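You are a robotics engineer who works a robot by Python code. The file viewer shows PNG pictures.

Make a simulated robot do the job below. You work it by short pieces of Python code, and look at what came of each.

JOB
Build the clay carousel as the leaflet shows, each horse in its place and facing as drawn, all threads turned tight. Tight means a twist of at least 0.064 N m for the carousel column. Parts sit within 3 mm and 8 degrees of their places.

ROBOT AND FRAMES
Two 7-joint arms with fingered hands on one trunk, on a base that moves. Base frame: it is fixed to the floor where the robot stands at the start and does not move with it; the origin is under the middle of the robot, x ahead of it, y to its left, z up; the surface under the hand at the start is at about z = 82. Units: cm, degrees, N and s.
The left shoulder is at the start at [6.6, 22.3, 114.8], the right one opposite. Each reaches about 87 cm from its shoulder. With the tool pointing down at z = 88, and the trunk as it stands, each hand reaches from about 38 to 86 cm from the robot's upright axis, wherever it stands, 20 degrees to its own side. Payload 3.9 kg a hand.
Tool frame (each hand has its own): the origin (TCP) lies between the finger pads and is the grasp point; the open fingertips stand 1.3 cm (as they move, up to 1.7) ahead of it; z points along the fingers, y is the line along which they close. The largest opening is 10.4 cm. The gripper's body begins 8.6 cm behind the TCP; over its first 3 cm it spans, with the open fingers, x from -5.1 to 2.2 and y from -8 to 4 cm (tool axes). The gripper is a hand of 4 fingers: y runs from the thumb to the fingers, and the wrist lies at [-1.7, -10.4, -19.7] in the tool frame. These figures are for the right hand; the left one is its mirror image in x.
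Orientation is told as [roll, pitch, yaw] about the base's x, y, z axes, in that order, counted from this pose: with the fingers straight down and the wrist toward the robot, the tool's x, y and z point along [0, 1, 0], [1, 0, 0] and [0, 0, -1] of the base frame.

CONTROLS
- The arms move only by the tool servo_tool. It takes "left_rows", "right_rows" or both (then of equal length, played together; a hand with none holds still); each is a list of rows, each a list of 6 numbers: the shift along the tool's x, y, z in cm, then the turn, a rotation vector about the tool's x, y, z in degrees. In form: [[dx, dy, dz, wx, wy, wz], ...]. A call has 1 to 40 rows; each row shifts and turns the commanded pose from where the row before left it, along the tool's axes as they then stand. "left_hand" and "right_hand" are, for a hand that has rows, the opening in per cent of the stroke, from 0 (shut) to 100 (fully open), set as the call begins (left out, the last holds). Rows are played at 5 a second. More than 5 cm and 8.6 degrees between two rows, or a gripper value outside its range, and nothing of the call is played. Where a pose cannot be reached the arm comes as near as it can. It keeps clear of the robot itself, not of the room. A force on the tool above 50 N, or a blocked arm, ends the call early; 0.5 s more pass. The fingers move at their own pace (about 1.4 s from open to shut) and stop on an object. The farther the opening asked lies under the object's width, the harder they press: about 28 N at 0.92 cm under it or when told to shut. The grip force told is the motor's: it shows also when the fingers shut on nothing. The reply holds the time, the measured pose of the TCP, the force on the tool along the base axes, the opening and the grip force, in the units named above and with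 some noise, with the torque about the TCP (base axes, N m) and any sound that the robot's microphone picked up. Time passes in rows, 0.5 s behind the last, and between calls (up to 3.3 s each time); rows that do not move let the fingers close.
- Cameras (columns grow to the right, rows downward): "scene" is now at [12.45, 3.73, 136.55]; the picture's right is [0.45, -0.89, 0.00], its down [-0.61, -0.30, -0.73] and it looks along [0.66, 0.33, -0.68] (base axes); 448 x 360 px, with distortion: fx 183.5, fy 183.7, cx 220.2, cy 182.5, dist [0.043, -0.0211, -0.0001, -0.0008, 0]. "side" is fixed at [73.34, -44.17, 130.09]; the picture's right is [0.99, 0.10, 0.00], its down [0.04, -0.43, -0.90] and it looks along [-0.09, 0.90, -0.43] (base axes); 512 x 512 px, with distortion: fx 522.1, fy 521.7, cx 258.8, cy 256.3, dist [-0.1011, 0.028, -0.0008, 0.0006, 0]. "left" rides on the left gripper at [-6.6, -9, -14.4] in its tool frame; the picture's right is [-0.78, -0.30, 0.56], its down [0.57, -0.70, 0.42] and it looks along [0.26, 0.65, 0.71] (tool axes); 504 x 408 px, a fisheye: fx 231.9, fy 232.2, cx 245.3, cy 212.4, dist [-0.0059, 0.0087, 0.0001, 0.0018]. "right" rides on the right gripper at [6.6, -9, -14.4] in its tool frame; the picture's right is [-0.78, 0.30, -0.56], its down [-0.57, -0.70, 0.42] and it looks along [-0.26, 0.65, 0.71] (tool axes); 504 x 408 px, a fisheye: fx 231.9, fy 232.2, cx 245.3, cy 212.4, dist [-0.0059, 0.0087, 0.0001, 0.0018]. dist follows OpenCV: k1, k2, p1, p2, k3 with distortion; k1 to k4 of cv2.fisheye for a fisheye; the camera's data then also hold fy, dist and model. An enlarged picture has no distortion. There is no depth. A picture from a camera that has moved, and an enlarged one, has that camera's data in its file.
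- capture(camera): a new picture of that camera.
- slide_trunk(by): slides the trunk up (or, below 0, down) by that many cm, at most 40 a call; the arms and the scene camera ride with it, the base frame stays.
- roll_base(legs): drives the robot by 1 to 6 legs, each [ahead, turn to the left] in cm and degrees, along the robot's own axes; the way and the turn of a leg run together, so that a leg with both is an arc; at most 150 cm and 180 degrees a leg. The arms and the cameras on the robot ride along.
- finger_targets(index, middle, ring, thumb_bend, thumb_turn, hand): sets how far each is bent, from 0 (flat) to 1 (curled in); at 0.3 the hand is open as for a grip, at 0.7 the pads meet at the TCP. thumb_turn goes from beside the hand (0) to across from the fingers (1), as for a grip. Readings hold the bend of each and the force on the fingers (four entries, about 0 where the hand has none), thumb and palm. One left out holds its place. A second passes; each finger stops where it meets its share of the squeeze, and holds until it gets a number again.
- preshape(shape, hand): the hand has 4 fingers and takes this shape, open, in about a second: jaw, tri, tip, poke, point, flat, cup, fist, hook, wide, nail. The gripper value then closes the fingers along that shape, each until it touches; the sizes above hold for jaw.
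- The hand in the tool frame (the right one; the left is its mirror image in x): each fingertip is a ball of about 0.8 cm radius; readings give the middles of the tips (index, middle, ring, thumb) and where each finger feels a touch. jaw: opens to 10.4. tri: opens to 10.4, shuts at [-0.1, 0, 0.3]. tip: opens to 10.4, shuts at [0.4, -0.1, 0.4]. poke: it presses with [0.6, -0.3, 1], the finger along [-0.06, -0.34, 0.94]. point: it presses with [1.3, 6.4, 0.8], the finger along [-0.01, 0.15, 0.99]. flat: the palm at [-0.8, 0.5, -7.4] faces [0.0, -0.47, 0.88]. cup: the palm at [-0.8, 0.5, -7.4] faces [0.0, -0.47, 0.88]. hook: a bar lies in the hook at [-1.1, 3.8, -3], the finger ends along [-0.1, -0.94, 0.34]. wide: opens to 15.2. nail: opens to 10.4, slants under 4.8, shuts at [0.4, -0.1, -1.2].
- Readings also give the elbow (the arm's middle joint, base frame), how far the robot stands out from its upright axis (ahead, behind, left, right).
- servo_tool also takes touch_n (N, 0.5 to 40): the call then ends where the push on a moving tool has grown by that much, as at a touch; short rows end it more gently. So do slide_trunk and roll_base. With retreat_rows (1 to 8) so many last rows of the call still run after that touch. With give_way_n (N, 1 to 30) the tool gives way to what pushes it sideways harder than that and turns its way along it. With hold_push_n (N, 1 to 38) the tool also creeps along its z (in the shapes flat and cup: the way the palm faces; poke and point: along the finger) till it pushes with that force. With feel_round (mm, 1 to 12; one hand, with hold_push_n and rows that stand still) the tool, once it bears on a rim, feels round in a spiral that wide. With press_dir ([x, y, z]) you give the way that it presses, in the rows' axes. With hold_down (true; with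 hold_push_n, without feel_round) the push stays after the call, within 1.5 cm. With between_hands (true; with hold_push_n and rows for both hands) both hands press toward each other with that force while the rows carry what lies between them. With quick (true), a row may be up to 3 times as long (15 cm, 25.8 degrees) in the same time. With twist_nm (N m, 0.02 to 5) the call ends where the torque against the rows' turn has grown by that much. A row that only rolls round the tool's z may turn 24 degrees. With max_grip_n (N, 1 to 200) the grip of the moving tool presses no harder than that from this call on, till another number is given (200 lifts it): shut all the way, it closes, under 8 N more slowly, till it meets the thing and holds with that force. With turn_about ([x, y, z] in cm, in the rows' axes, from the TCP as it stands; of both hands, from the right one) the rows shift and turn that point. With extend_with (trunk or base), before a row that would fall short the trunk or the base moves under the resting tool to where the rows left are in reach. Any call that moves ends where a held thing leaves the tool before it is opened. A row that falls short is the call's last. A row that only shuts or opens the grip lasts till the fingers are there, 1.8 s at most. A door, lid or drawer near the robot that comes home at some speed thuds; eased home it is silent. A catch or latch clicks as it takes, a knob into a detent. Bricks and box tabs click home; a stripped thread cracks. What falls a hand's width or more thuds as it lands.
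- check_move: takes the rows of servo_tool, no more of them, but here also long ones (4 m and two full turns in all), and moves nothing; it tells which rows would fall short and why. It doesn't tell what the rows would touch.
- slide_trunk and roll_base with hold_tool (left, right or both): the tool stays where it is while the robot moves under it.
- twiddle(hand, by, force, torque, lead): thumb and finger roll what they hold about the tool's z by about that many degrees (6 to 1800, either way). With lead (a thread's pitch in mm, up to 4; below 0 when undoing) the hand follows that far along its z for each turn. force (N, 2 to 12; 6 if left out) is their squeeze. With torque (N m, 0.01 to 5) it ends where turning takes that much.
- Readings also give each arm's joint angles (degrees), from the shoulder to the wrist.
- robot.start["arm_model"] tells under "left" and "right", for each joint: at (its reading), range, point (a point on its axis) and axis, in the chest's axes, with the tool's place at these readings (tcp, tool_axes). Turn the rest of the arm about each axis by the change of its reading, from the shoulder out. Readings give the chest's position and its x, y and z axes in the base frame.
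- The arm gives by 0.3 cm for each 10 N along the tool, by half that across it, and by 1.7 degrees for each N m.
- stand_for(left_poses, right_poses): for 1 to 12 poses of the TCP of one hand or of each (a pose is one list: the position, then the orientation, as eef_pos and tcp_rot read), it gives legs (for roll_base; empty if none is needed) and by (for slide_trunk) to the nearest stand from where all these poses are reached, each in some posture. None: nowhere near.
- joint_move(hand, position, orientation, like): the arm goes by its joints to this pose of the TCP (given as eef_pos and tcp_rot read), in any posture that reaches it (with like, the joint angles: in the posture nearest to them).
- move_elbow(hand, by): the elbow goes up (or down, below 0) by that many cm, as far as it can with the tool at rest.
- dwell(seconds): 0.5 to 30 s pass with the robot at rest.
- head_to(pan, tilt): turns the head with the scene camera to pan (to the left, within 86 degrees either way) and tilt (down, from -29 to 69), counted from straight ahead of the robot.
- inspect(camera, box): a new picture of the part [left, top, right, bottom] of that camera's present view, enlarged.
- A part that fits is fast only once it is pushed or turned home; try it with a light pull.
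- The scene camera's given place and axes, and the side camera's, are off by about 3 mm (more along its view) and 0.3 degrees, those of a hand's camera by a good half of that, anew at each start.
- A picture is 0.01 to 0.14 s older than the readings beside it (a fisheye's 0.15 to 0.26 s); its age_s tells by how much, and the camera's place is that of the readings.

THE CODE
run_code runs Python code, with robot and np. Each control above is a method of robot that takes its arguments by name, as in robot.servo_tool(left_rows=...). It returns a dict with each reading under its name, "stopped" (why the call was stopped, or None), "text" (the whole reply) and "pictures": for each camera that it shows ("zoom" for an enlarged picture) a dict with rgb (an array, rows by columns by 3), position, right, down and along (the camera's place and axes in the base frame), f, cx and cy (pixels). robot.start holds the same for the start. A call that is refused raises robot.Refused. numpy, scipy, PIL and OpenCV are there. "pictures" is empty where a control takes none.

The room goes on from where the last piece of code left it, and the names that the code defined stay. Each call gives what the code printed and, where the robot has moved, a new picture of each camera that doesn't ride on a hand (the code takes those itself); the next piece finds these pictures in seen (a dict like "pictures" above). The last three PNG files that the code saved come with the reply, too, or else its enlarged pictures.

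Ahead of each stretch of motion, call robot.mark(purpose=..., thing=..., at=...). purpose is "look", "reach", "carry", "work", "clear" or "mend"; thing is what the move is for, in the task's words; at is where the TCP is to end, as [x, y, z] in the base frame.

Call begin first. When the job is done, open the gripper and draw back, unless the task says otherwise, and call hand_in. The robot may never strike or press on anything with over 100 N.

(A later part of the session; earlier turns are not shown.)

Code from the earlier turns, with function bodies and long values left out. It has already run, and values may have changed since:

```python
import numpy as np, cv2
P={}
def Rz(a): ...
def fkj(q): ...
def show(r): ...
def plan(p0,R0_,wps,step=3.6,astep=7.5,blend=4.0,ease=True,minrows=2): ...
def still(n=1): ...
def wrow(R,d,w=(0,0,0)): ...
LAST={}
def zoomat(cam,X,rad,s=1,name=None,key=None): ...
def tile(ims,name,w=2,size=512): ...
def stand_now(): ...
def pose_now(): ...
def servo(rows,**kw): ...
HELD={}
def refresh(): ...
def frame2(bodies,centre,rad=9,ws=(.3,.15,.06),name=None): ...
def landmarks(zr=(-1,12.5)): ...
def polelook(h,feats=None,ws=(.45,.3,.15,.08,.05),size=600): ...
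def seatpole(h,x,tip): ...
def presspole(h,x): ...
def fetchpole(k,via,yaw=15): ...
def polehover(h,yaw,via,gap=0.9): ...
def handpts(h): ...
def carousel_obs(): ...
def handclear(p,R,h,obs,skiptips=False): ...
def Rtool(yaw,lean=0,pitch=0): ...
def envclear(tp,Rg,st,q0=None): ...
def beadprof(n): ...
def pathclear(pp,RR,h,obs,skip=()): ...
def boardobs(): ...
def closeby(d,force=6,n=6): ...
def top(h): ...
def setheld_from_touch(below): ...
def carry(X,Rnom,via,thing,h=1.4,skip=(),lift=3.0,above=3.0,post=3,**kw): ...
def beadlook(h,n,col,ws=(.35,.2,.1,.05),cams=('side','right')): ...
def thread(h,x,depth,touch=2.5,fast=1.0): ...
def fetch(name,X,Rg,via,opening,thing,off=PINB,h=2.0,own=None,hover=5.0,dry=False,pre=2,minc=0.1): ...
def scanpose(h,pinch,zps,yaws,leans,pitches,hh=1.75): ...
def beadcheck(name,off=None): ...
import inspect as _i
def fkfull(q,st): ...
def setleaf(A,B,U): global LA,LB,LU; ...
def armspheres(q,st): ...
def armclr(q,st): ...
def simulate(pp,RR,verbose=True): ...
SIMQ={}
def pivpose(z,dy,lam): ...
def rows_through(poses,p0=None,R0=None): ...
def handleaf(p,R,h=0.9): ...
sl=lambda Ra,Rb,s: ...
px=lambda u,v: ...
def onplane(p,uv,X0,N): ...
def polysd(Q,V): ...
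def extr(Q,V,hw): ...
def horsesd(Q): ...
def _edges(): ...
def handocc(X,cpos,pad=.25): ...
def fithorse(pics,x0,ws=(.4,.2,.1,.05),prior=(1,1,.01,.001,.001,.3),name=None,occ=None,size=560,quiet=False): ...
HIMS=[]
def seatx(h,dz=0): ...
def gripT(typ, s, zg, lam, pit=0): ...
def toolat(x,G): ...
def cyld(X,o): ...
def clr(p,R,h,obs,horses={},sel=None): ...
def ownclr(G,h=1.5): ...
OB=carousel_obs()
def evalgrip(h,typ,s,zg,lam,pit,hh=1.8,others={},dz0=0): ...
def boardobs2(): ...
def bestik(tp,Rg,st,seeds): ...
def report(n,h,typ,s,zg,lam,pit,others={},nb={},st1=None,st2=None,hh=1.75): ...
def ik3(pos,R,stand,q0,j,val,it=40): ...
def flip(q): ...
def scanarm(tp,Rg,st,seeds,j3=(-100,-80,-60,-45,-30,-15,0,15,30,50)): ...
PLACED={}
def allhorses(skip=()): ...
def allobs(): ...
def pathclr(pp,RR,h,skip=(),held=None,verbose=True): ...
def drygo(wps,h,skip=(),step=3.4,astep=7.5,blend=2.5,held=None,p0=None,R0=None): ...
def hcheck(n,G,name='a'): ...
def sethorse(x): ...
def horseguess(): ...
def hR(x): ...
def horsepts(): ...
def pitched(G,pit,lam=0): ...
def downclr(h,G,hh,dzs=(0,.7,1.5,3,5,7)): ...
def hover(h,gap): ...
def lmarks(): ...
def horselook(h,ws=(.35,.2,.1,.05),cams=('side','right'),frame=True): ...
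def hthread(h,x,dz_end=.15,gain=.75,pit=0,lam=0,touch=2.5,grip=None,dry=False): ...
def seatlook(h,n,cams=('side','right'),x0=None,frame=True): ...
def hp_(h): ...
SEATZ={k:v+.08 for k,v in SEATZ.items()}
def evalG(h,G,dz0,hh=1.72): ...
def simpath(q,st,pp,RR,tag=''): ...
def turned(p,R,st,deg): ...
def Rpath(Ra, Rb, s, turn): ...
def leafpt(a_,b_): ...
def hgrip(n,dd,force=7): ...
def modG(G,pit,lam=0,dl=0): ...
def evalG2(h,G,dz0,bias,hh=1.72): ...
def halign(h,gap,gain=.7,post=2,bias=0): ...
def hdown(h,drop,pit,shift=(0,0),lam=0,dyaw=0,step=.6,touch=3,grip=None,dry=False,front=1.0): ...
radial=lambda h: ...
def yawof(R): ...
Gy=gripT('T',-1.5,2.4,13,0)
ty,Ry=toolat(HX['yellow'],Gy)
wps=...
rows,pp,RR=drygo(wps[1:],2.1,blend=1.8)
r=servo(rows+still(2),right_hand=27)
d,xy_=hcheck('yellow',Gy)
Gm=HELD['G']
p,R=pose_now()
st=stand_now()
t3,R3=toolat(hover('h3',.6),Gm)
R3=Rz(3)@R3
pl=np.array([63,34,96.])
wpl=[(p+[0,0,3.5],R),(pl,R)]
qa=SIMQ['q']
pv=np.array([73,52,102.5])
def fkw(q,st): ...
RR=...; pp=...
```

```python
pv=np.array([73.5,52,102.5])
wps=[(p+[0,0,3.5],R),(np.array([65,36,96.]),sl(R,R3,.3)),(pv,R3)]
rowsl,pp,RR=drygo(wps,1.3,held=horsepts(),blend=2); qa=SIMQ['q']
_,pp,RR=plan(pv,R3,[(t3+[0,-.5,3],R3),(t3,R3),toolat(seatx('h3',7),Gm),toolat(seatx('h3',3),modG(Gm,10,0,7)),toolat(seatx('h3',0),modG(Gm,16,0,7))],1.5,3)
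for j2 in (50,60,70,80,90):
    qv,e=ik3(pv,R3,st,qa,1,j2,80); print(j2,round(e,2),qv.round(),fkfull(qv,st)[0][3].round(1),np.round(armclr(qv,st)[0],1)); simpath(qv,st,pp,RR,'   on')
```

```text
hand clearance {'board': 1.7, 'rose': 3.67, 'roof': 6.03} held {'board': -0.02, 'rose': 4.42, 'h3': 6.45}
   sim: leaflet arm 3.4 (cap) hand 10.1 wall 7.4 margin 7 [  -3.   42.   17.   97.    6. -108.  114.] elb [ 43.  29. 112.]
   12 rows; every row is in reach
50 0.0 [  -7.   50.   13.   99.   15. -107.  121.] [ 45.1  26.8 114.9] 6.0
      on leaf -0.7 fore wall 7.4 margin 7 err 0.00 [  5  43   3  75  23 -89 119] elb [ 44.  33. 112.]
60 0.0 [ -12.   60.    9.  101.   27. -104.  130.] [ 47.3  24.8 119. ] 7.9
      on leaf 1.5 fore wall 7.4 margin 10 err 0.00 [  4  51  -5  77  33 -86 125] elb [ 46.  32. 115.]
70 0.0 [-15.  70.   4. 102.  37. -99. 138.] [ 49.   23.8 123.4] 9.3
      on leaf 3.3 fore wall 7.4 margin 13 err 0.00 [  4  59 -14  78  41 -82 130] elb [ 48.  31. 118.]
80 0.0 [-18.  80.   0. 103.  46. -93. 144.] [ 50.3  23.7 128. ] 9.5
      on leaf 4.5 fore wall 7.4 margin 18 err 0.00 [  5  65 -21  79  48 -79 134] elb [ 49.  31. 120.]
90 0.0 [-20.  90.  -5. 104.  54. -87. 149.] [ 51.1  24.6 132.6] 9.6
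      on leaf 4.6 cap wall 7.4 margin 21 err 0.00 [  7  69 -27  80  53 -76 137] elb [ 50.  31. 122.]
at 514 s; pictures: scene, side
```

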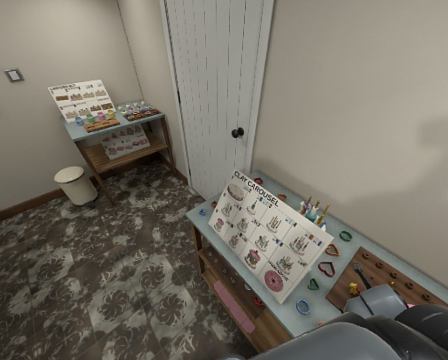

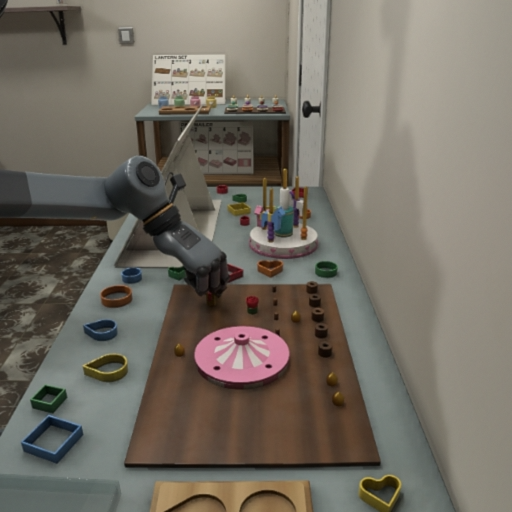

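```python
pv=np.array([74,49,102.])
wps=[(p+[0,0,3.5],R),(np.array([65,35,96.]),sl(R,R3,.3)),(pv,R3)]
rowsl,pp,RR=drygo(wps,1.3,held=horsepts(),blend=2); assert simulate(pp,RR,False)>3.5
robot.mark(purpose='carry',thing='yellow horse',at=list(map(float,t3)))
r=servo(rowsl)
by=float(130-r['right_elbow'][2]); r=robot.move_elbow(hand='right',by=by); LAST['r']=r; show(r); print(by,r['right_fingertips'],armclr(r['right_joint angles'],stand_now()))
rows,pp,RR=drygo([(t3+[0.3,-1,3.2],R3),(t3+[0,0,2],R3),(t3,R3)],1.3,held=horsepts(),blend=1.5)
```

```text
hand clearance {'board': 1.7, 'rose': 3.67, 'roof': 6.03} held {'board': -0.02, 'rose': 4.34, 'roof': 8.48}
   sim: leaflet arm 4.4 (cap) hand 11.1 wall 7.3 margin 9 [  -8.   42.   20.   99.    7. -106.  113.] elb [ 42.  27. 112.]
   12 rows; every row is in reach
stop: None | t 517.1 | pos [ 73.8   48.87 102.  ] rot [ 13.3   3.2 -54. ] | F [0.4 0.6 0. ] M [-0.02  0.01  0.  ] | w 0.9 gf 7.0
   q [  -7.4   40.3   21.4   99.2    4.5 -105.6  110.9] elb [ 41.87  27.33 111.76] chest z 133.2 ff [6.8, 0.0, 0.0, 0.0, 6.9, 0.0]
   >> right joints allow a turn about the tool's z of: [20.0, -110.0]
   >> stops so far: 1
   now [ 73.78  48.92 101.96] [ 13.29   3.26 -54.03]
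stop: None | t 518.7 | pos [ 73.92  49.09 101.86] rot [ 13.4   3.5 -54. ] | F [-0.7  0.2 -0.2] M [-0.01 -0.02  0.02] | w 0.9 gf 6.8
   q [-29.8  83.6   6.8 105.2  48.9 -87.9 145.3] elb [ 49.72  21.76 129.86] chest z 132.74 ff [6.7, 0.0, 0.0, 0.1, 6.8, 0.0]
   >> stops so far: 1
18.239999999999995 [[0.76, 1.15, 0.4], [-0.99, -0.31, -5.65], [-2.97, -0.58, -6.45], [0.02, -1.28, 0.28]] (np.float64(9.072265217376001), 'cap', np.float64(10.851507785225095))
   hand clearance {'h3': 1.31, 'pin': 1.92, 'col': 3.43} held {'h3': 0.64, 'col': 3.54, 'pin': 4.02}
   sim: leaflet arm 5.8 (cap) hand 12.1 wall 7.5 margin 19 [  7.  76. -24.  95.  45. -95. 149.] elb [ 51.  31. 125.]
   6 rows; every row is in reach
at 519 s; pictures: scene, side
```

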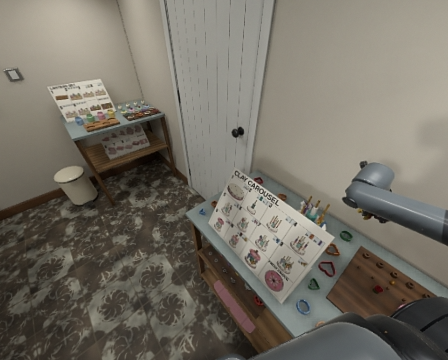

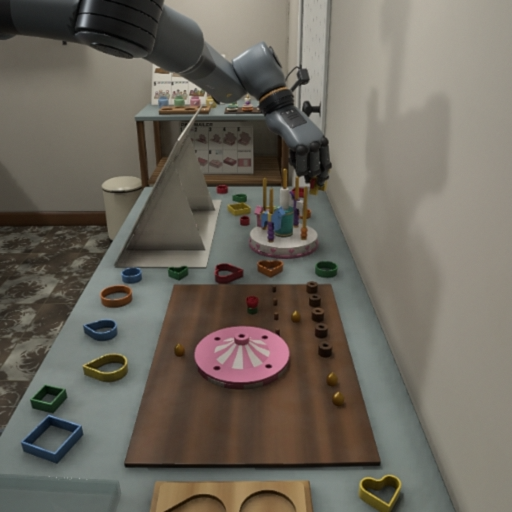

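```python
r=servo(rows+still(3)); print(r['right_fingertips'],r.get('right_touch'),armclr(r['right_joint angles'],stand_now()))
x=horselook('h3')
```

```text
stop: None | t 520.6 | pos [71.62 59.67 98.74] rot [ 13.3   3.5 -54.1] | F [ 0.8  0.  -0.5] M [-0.01  0.    0.01] | w 0.91 gf 7.3
   q [  6.1  74.1 -22.1  94.5  42.9 -95.9 147.6] elb [ 51.03  30.67 123.99] chest z 132.75 ff [6.5, 0.1, 0.0, 0.0, 6.6, 0.0]
   >> right joints allow a turn about the tool's z of: [50.0, -360.0]
   >> stops so far: 1
   now [71.55 59.72 98.67] [ 13.2    3.52 -54.06]
[[0.76, 1.15, 0.4], [-0.99, -0.31, -5.65], [-2.97, -0.58, -6.45], [0.02, -1.28, 0.28]] [[0.6, 0.71, 0.48], None, None, [0.15, -0.71, 0.33]] (np.float64(5.87172901152219), 'cap', np.float64(11.921118901945283))
   frame2 [ 0.02 -0.11  0.07  0.05  0.19  0.23] n [58, 37, 72, 62, 242, 68] med 0.013
   horse [72.52 61.2  95.84] tilt [2.8 0.6] head 60.7 n [151, 298] med 0.009
   in horse frame: index [-1.62 -1.23  2.52] thumb [-1.27  1.29  2.53] tool z [ 0.26 -0.08 -0.96]
   belly-poletop [ 0.01 -0.07  0.77] heading error 0.1
at 521 s; pictures: scene, side, a.png
```

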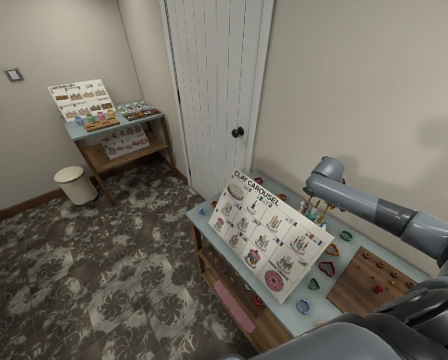

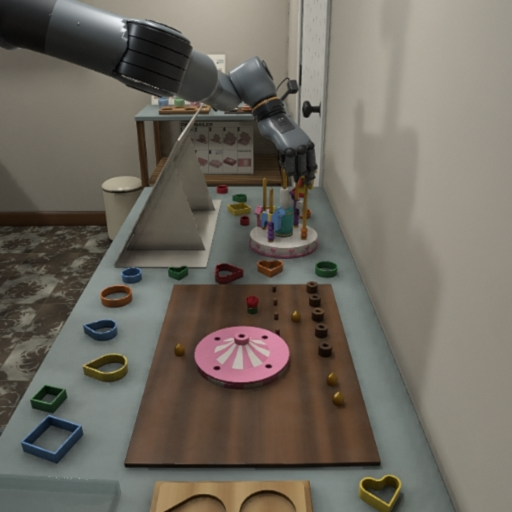

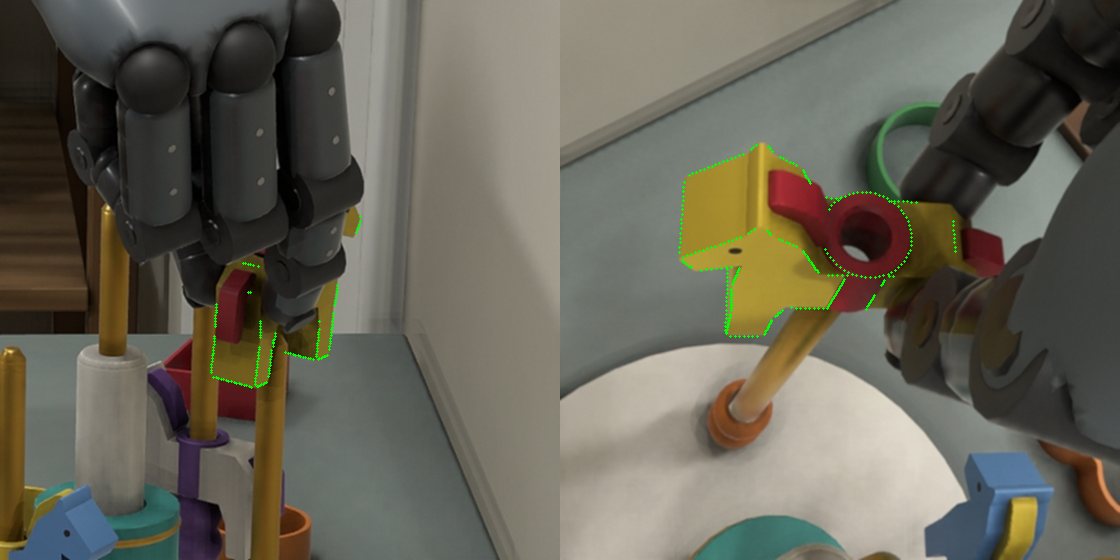

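```python
r=halign('h3',.25,gain=.6,bias=2)
x=horselook('h3',ws=(.2,.1,.05)); Gm=HELD['G']
for dz0 in (0,1,1.8,2.5):
  for dl in (0,8):
    print(dz0,dl,[(pit,)+max(((*evalG2('h3',modG(Gm,pit,lam,dl),dz0,2),lam) for lam in (-6,-3,0)),key=lambda o:min(o[0],o[2]+.3)) for pit in (0,8,14,20)])
```

```text
stop: None | t 521.7 | pos [71.71 59.88 97.95] rot [ 15.7   2.4 -52.1] | F [ 0.3  0.1 -0.6] M [-0.04  0.03 -0.01] | w 0.9 gf 7.0
   q [  4.8  74.6 -23.9  95.6  40.  -92.9 149.4] elb [ 51.08  30.16 124.47] chest z 133.01 ff [7.0, 0.0, 0.0, 0.1, 7.0, 0.0]
   >> right joints allow a turn about the tool's z of: [50.0, -360.0]
   >> stops so far: 1
   now [71.69 59.83 97.93] [ 15.69   2.44 -52.03]
   frame2 [ 0.04 -0.08  0.    0.    0.24  0.24] n [50, 42, 79, 60, 249, 63] med 0.012
   horse [72.87 61.26 95.28] tilt [-2.8  1.3] head 59.6 n [148, 294] med 0.002
   in horse frame: index [-1.52 -1.26  2.46] thumb [-1.27  1.45  2.52] tool z [ 0.26 -0.01 -0.97]
   belly-poletop [0.21 0.02 0.2 ] heading error -1.0
0 0 [(0, -0.28, 'blue', 0.84, 0), (8, 0.11, 'drum', 0.81, -6), (14, 0.43, 'drum', 0.7, -3), (20, 0.7, 'blue', 0.57, 0)]
0 8 [(0, 0.12, 'drum', 1.0, 0), (8, 0.38, 'drum', 0.97, 0), (14, 0.61, 'drum', 0.93, 0), (20, 0.75, 'beadh3', 0.44, -3)]
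1 0 [(0, -0.09, 'blue', 0.83, -6), (8, 0.37, 'blue', 0.81, -6), (14, 0.64, 'drum', 0.46, -6), (20, 0.8, 'blue', 0.57, 0)]
1 8 [(0, 0.26, 'drum', 0.99, -3), (8, 0.64, 'drum', 0.97, 0), (14, 0.79, 'drum', 0.93, 0), (20, 0.89, 'drum', 0.69, 0)]
1.8 0 [(0, 0.32, 'blue', 0.84, -3), (8, 0.63, 'drum', 0.81, -3), (14, 0.76, 'drum', 0.77, 0), (20, 0.83, 'drum', 0.57, 0)]
1.8 8 [(0, 0.59, 'drum', 1.0, 0), (8, 0.75, 'drum', 0.97, 0), (14, 0.83, 'drum', 0.93, 0), (20, 0.89, 'drum', 0.69, 0)]
2.5 0 [(0, 0.66, 'blue', 0.84, 0), (8, 0.77, 'drum', 0.81, 0), (14, 0.86, 'drum', 0.77, 0), (20, 0.97, 'drum', 0.57, 0)]
2.5 8 [(0, 0.75, 'drum', 1.0, 0), (8, 0.84, 'drum', 0.97, 0), (14, 0.92, 'drum', 0.93, 0), (20, 1.03, 'drum', 0.71, 0)]
at 522 s; pictures: scene, side, a.png
```

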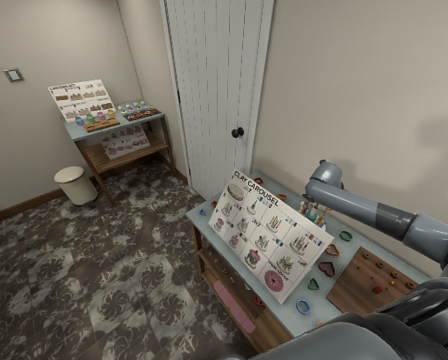

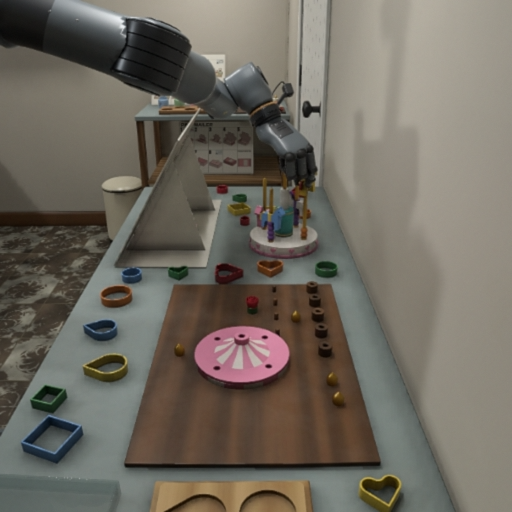

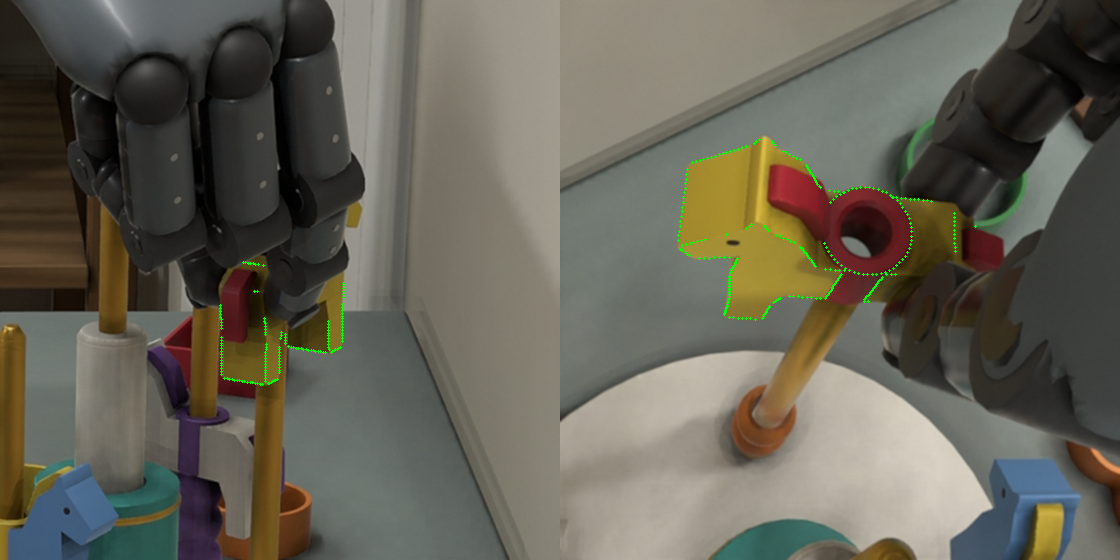

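```python
print(LAST['r']['right_fingertips'])
r=hthread('h3',x,dz_end=3.2,gain=.72,touch=4.5)
x=horselook('h3',ws=(.25,.15,.08)); print(x[2]-SEATZ['h3'],r.get('right_mean force'),armclr(r['right_joint angles'],stand_now()))
```

```text
[[0.81, 1.13, 0.37], [-0.99, -0.31, -5.65], [-3.04, -0.35, -6.36], [0.01, -1.47, 0.35]]
   hand clearance {'h3': 0.62, 'col': 0.8, 'pin': 0.95} held {}
   sim: leaflet arm 1.9 (fore) hand 11.0 wall 8.5 margin 21 [  7.  68. -30.  88.  35. -88. 151.] elb [ 50.  31. 121.]
stop: None | t 525.5 | pos [71.45 59.86 91.65] rot [ 15.7   2.4 -52.1] | F [ 0.1 -0.3  0.5] M [-0.03 -0.03 -0.02] | w 0.89 gf 6.8
   q [  6.9  67.6 -29.6  88.   34.1 -87.9 150.4] elb [ 49.76  31.08 121.02] chest z 133.01 ff [6.8, 0.0, 0.0, 0.0, 6.4, 0.1]
   >> right joints allow a turn about the tool's z of: [80.0, -360.0]
   >> stops so far: 1
   now [71.44 59.83 91.69] [ 15.72   2.37 -52.07]
   tips [[0.78, 1.21, 0.46], [-0.99, -0.31, -5.65], [-3.04, -0.35, -6.36], [-0.03, -1.32, 0.25]] [[0.62, 0.76, 0.36], None, None, [0.2, -0.73, 0.33]]
   frame2 [-0.1   0.02  0.07 -0.11  0.3   0.09] n [60, 37, 73, 55, 250, 38] med 0.024
   horse [72.61 61.35 88.94] tilt [-1.6  0.1] head 59.2 n [141, 302] med 0.010
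   in horse frame: index [-1.53 -1.27  2.42] thumb [-1.38  1.38  2.57] tool z [ 0.25 -0.04 -0.97]
   belly-poletop [-0.03  0.07 -6.14] heading error -1.4
3.2562208230288405 [-0.19, -0.92, -0.38] (np.float64(1.76074415761761), 'fore', np.float64(13.110661834960327))
at 526 s; pictures: scene, side, a.png
```

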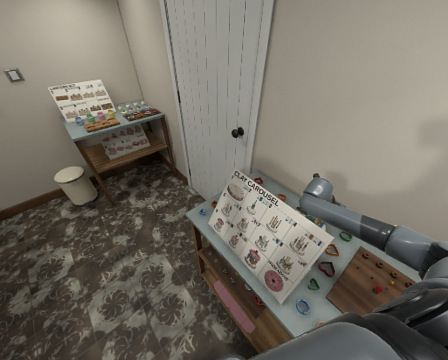

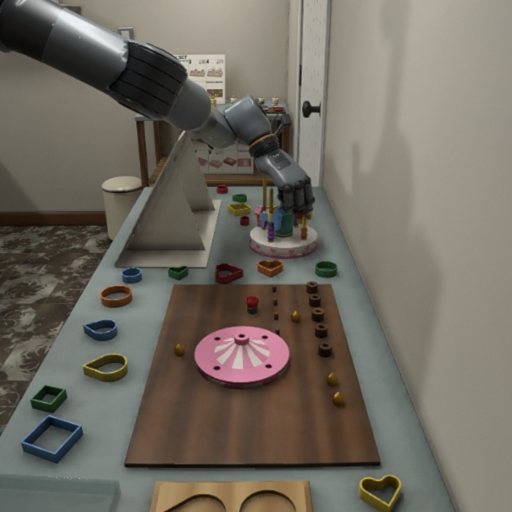

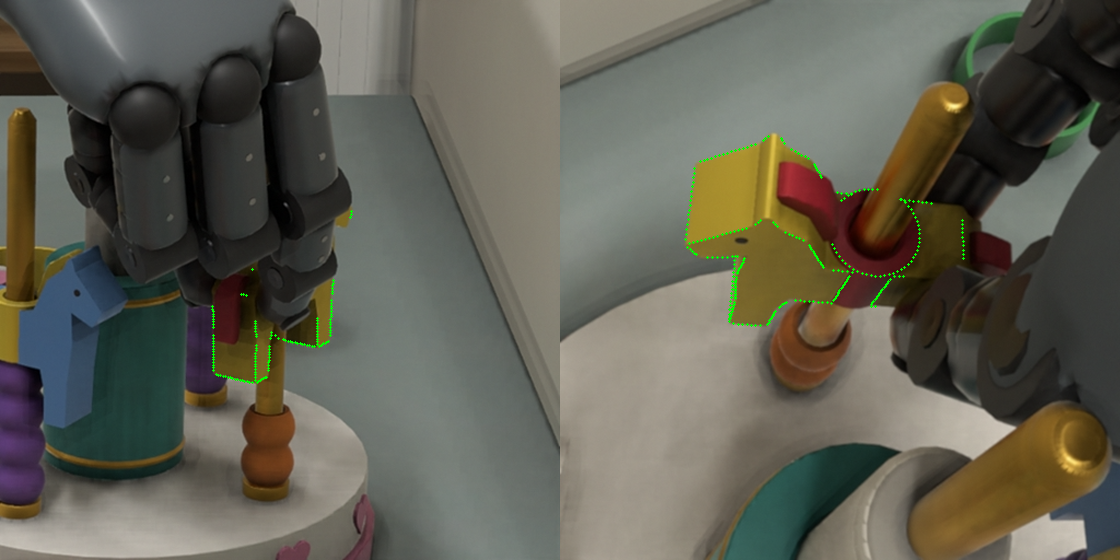

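```python
Gm=HELD['G']
for pit,dl in ((12,5),(14,5),(16,5),(14,8)):
    print(pit,dl,[evalG2('h3',modG(Gm,pit,0,dl),dz,0) for dz in (0.2,.7,1.2)]); hdown('h3',2.7,pit,dyaw=dl,front=1.5,dry=True)
```

```text
12 5 [(0.3, 'drum', 0.94), (0.33, 'blue', 0.94), (0.5, 'blue', 0.94)]
   hand clearance {'blue': 0.32, 'drum': 0.52, 'col': 0.69} held {}
   sim: leaflet arm 1.8 (fore) hand 11.4 wall 8.1 margin 22 [  4.  68. -26.  84.  44. -77. 140.] elb [ 50.  30. 121.]
14 5 [(0.4, 'drum', 0.92), (0.43, 'blue', 0.92), (0.61, 'blue', 0.92)]
   hand clearance {'blue': 0.44, 'drum': 0.61, 'h3': 0.69} held {}
   sim: leaflet arm 1.8 (fore) hand 11.4 wall 8.0 margin 22 [  4.  69. -25.  84.  46. -76. 138.] elb [ 50.  30. 121.]
16 5 [(0.49, 'drum', 0.9), (0.54, 'blue', 0.9), (0.65, 'drum', 0.9)]
   hand clearance {'blue': 0.57, 'h3': 0.68, 'col': 0.69} held {}
   sim: leaflet arm 1.8 (fore) hand 11.4 wall 7.9 margin 22 [  4.  69. -24.  83.  48. -76. 137.] elb [ 50.  30. 122.]
14 8 [(0.45, 'drum', 0.98), (0.6, 'drum', 0.98), (0.65, 'drum', 0.98)]
   hand clearance {'blue': 0.63, 'h3': 0.63, 'drum': 0.66} held {}
   sim: leaflet arm 1.8 (fore) hand 11.4 wall 7.9 margin 22 [  3.  69. -25.  84.  46. -75. 136.] elb [ 50.  30. 122.]
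at 526 s; pictures: scene, side
```

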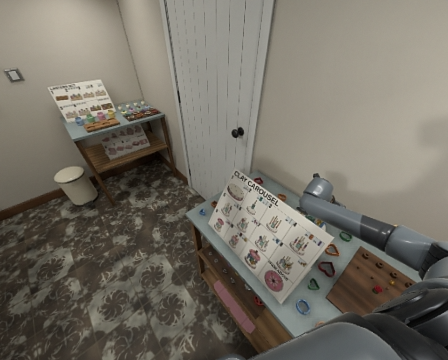

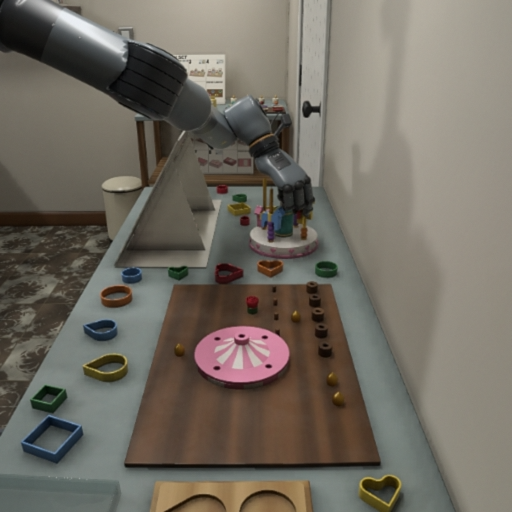

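```python
r=hdown('h3',2.4,15,dyaw=6,shift=np.array([-.03,-.05])+.03*radial('h3'),front=1.3,touch=4.5,grip=3)
x=horselook('h3',ws=(.3,.2,.12,.06)); print(x[2]-SEATZ['h3'],armclr(r['right_joint angles'],stand_now()))
print({k:round(float(v),2) for k,v in clr(*pose_now(),1.72,OB,PLACED).items()})
```

```text
hand clearance {'col': 0.69, 'h3': 0.71, 'blue': 0.76} held {}
   sim: leaflet arm 1.8 (fore) hand 11.4 wall 7.9 margin 22 [  3.  69. -24.  84.  47. -76. 137.] elb [ 50.  30. 122.]
stop: None | t 527.5 | pos [71.6  59.71 89.29] rot [  9.8  16.3 -46.8] | F [ 1.9 -0.9  2.4] M [-0.02 -0.04 -0.02] | w 0.65 gf 3.1
   q [  2.9  68.8 -23.8  84.1  47.  -75.3 136.6] elb [ 49.79  30.01 121.51] chest z 133.19 ff [4.7, 0.0, 0.0, 0.0, 3.8, 0.1]
   >> right joints allow a turn about the tool's z of: [70.0, -160.0]
   >> stops so far: 1
   now [71.57 59.67 89.25] [  9.85  16.33 -46.81]
   tips [[0.78, 1.21, 0.46], [-1.07, -0.36, -5.23], [-2.97, -0.59, -5.99], [0.01, -1.4, 0.26]] [[0.66, 0.64, 0.52], None, None, [0.29, -0.8, 0.19]] [1.1, -0.91, 2.03]
   in horse frame: index [-1.39 -1.21  2.07] thumb [-1.46  1.39  2.87] tool z [ 0.24  0.22 -0.95]
   frame2 [-0.06 -0.06 -0.04 -0.05  0.23  0.11] n [120, 44, 50, 67, 163, 72] med 0.015
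   horse [72.5  61.52 86.67] tilt [ 1.3 -5.2] head 60.4 n [73, 265] med 0.005
   in horse frame: index [-1.45 -1.26  2.15] thumb [-1.42  1.39  2.78] tool z [ 0.18  0.15 -0.97]
   belly-poletop [-0.05  0.09 -8.41] heading error -0.2
0.9896786651254388 (np.float64(4.559881640748369), 'fore', np.float64(9.880294988783785))
{'h1': 6.89, 'h2': 6.04, 'h3': 0.94, 'h4': 2.57, 'col': 1.48, 'pin': 2.1, 'drum': 0.57, 'white': 5.06, 'pink': 6.67, 'blue': 0.41}
at 528 s; pictures: scene, side, a.png
```

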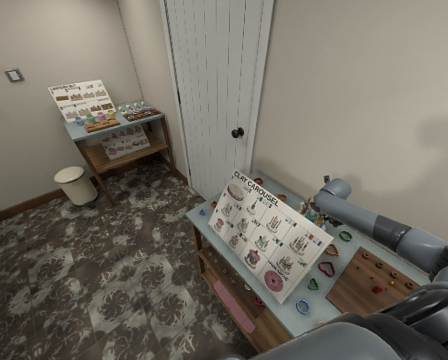

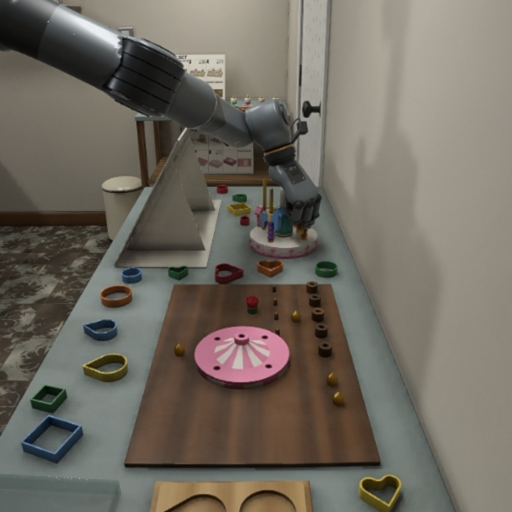

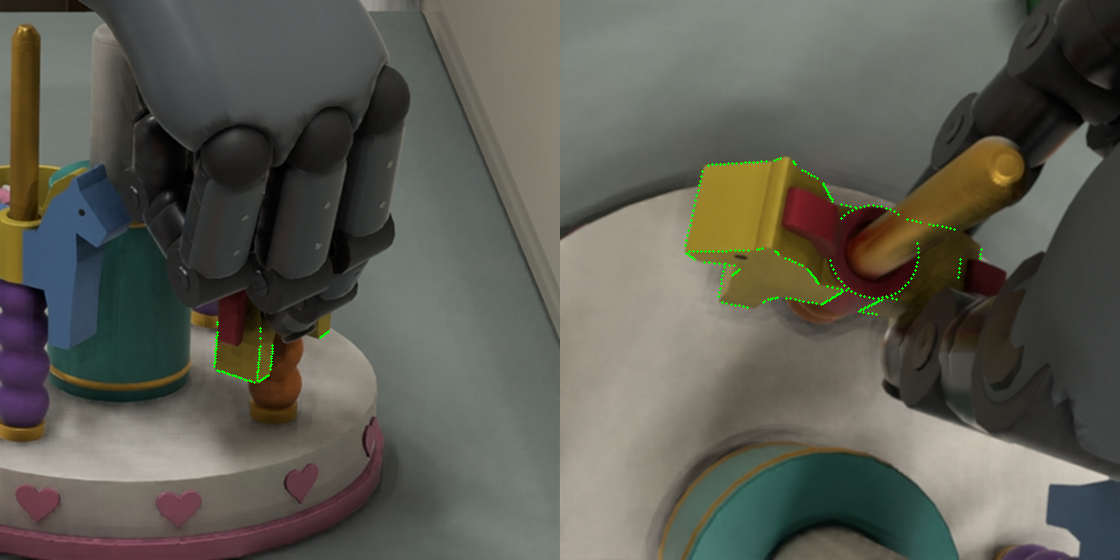

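```python
p,R=pose_now(); robot.mark(purpose='clear',thing='yellow horse',at=list(map(float,p+[0,0,10])))
r=servo(still(3),right_hand=18); print(r['right_fingertips'],r.get('right_touch'),r.get('right_mean force'))
x=seatlook('h3','yellow'); PLACED['yellow']=x
for dz in (0,.5,1,1.5,2,3,5): print(dz,{k:round(float(v),2) for k,v in clr(p+[0,0,dz],R,1.7,OB,PLACED).items() if v<1.5})
```

```text
stop: None | t 529.1 | pos [71.55 59.71 89.11] rot [  9.9  16.4 -46.9] | F [-0.8 -0.7 -0.1] M [ 0.02 -0.04  0.02] | w 1.79 gf 0.1
   q [  2.9  68.7 -23.8  84.   47.  -75.3 136.6] elb [ 50.04  30.07 121.95] chest z 133.19 ff [0.1, 0.0, 0.1, 0.0, 0.0, 0.1]
   >> right joints allow a turn about the tool's z of: [70.0, -160.0]
   >> stops so far: 1
   now [71.53 59.69 89.19] [  9.85  16.37 -46.89]
[[0.79, 1.62, 0.45], [-1.04, -0.41, -4.55], [-2.96, -0.68, -5.42], [0.0, -1.81, 0.36]] None [0.06, -0.26, 0.59]
   frame2 [-0.12 -0.05  0.11 -0.09  0.18  0.15] n [121, 38, 56, 68, 176, 75] med 0.013
   horse [72.51 61.3  85.74] tilt [-0.1 -0.3] head 57.1 n [137, 213] med 0.001
   yellow off seat [-0.08  0.02  0.06] heading error -3.5
0 {'h3': 0.93, 'col': 1.5, 'drum': 0.59, 'blue': 0.41, 'yellow': 0.2}
0.5 {'h3': 0.93, 'col': 1.5, 'drum': 0.62, 'blue': 0.62, 'yellow': 0.35}
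1 {'h3': 0.93, 'col': 1.5, 'drum': 0.67, 'blue': 0.94, 'yellow': 0.54}
1.5 {'h3': 0.93, 'col': 1.5, 'drum': 0.73, 'blue': 1.27, 'yellow': 0.86}
2 {'h3': 0.93, 'col': 1.5, 'drum': 0.91, 'yellow': 1.26}
3 {'h3': 0.93, 'col': 1.5}
5 {'h3': 0.93}
at 529 s; pictures: scene, side, a.png
```

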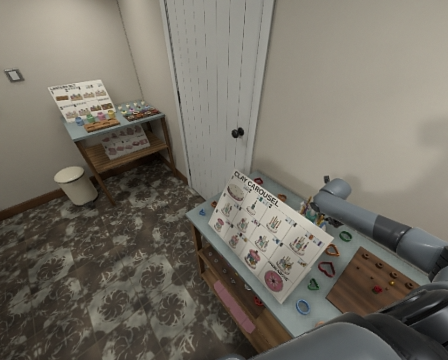

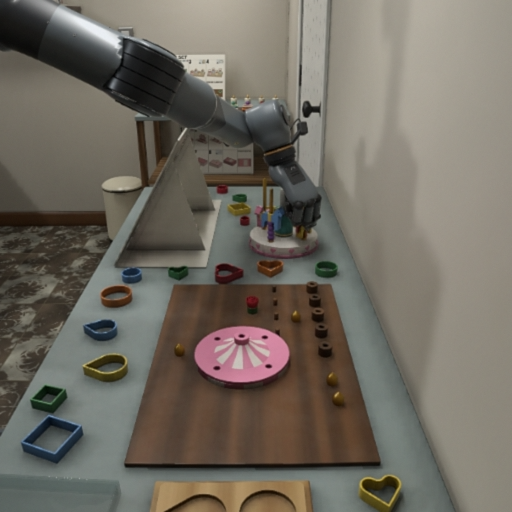

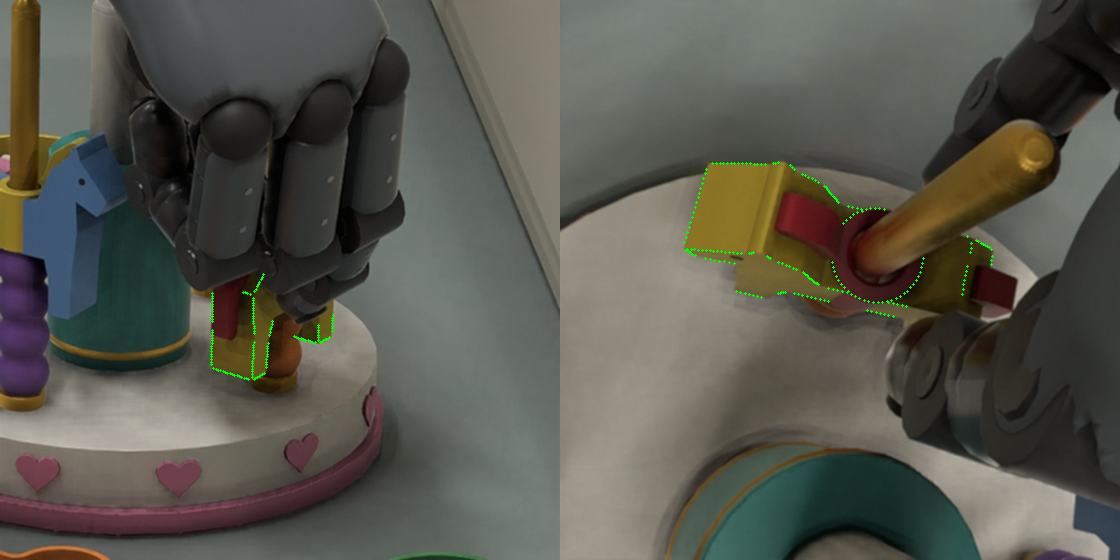

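```python
p,R=pose_now(); o3=np.r_[radial('h3'),0]
rows1=[wrow(R,[0,0,.6]),wrow(R,[0,0,.9]),wrow(R,[0,0,1.3])]; p1=p+[0,0,2.8]; p2=p+[0,0,10.5]+o3*.3
rows,pp,RR=plan(p1,R,[(p2,R)],2.2); pathclr(pp,RR,1.72); assert simulate(pp,RR)>2.5
r=servo(rows1+rows+still(1))
ims=[]
for i,(h,n) in enumerate((('h3','yellow'),('h4','blue'),('h2','white'),('h1','pink'))):
    x=seatlook(h,n,frame=i==0,x0=PLACED[n]); ims+=HIMS
    if n=='yellow': PLACED[n]=x
tile(ims,'a',size=420,w=4)
```

```text
hand clearance {'h3': 0.82, 'drum': 1.28, 'col': 1.45} held {}
   sim: leaflet arm 5.9 (fore) hand 14.2 wall 7.6 margin 31 [ -3.  80. -12.  95.  57. -84. 136.] elb [ 51.  28. 127.]
stop: None | t 531.2 | pos [72.03 59.41 99.6 ] rot [  9.9  16.4 -46.9] | F [-0.8 -1.1 -0.2] M [ 0.    0.01 -0.01] | w 1.79 gf 0.2
   q [ -3.2  80.  -12.1  95.3  56.8 -83.2 136.1] elb [ 51.28  27.85 127.42] chest z 133.23 ff [0.1, 0.0, 0.1, 0.1, 0.0, 0.0]
   >> right joints allow a turn about the tool's z of: [70.0, -190.0]
   >> stops so far: 1
   now [71.98 59.42 99.58] [  9.87  16.4  -46.89]
   frame2 [-0.05  0.1   0.3   0.13  0.09  0.23] n [80, 40, 39, 56, 181, 51] med 0.011
   horse [72.52 61.27 85.75] tilt [-0.1 -0.1] head 57.1 n [383, 264] med 0.010
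   yellow off seat [-0.07 -0.02  0.07] heading error -3.5
   horse [65.52 59.33 87.94] tilt [0.  0.2] head -29.2 n [403, 313] med 0.002
   blue off seat [-0.    0.02  0.06] heading error 0.1
   horse [70.52 68.4  87.95] tilt [ 1. -0.] head 147.9 n [227, 204] med 0.015
   white off seat [-0.08  0.04  0.07] heading error -2.8
   horse [63.53 66.33 85.72] tilt [-0.1  0. ] head 240.5 n [164, 406] med 0.001
   pink off seat [-0.01 -0.05  0.04] heading error -0.1
at 531 s; pictures: scene, side, a.png
```

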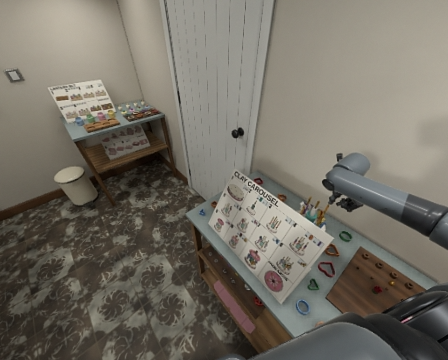

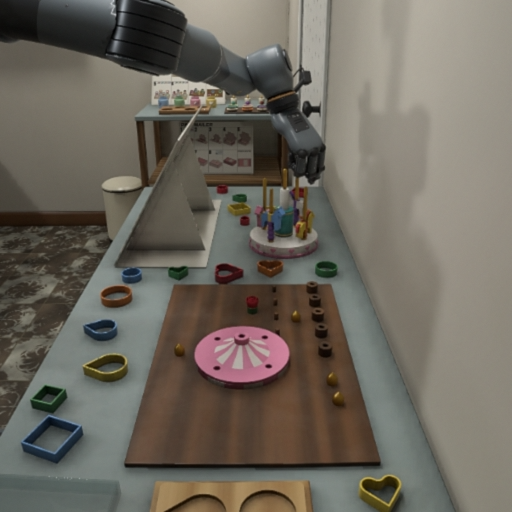

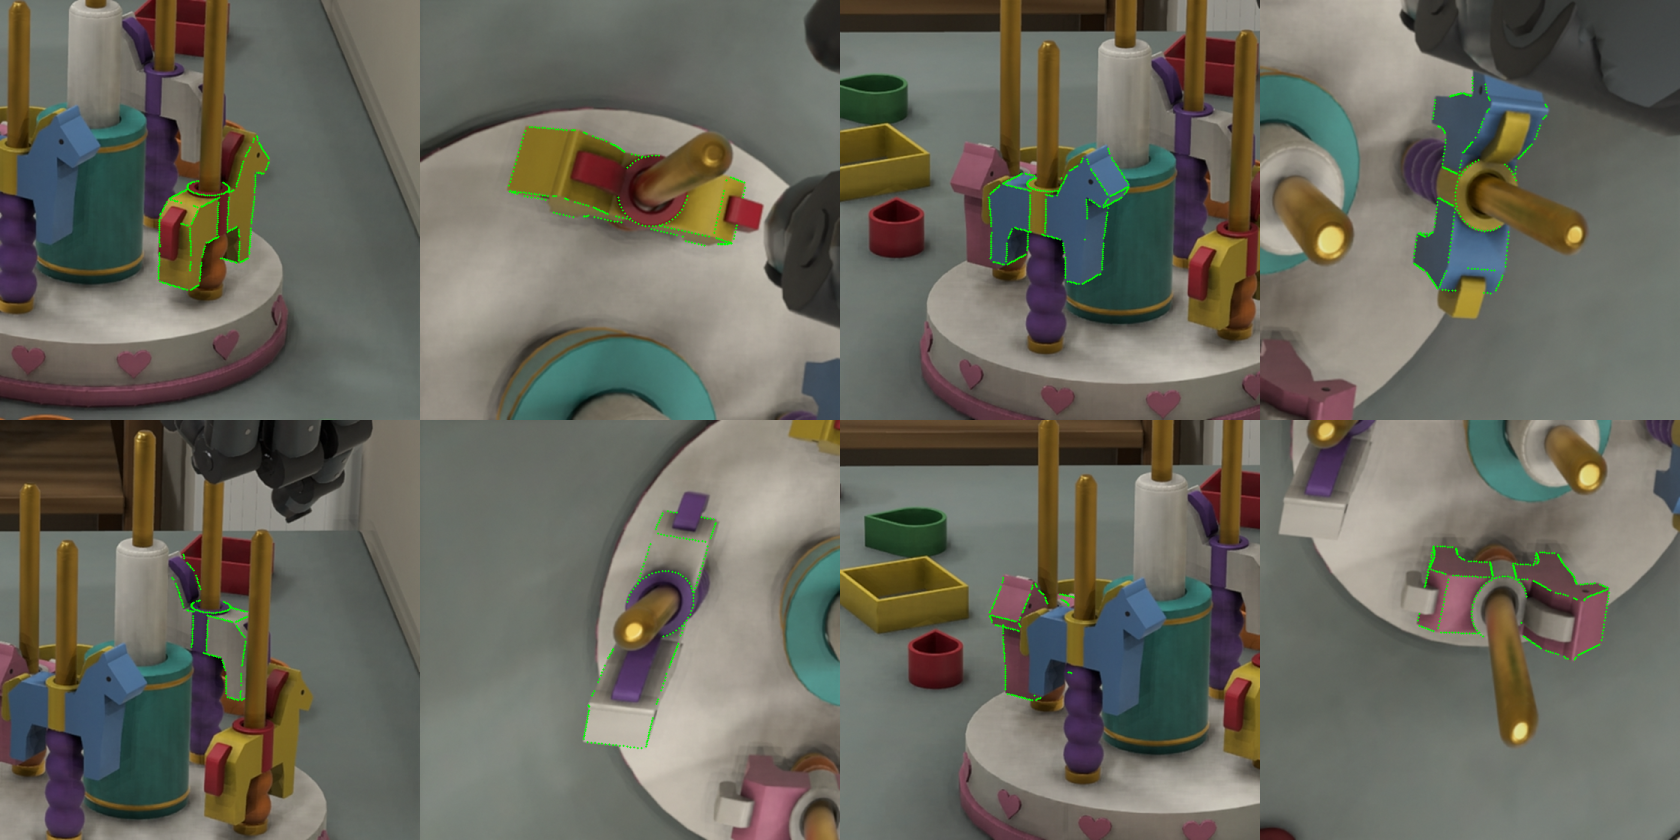

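```python
src=_i.getsource(fithorse).replace('def fithorse(pics,x0,','def fitedge(HE,horsesd,pics,x0,').replace("'   horse'","'   fit'").replace("(.08,.16,.3,.5,.75,1,1.3,1.6,2,2.5,3,3.6,4.3,5)","(.08,.16,.3,.5,.75,1,1.3,1.6,2,2.5,3,3.6,4.3,5,5.7,6.5,7.3,8.2,9,10,11,12,13,14)")
exec(src)
z1=zoomat('side',P['roof_c']-[0,0,2.3],8); z2=zoomat('side',P['roof_c']-[0,0,.8],2.5); z3=zoomat('scene',P['roof_c']-[0,0,2.3],9)
tile([z1['rgb'],z2['rgb'],z3['rgb']],'a',size=800,w=2)
```

```text
at 531 s; pictures: a.png
```

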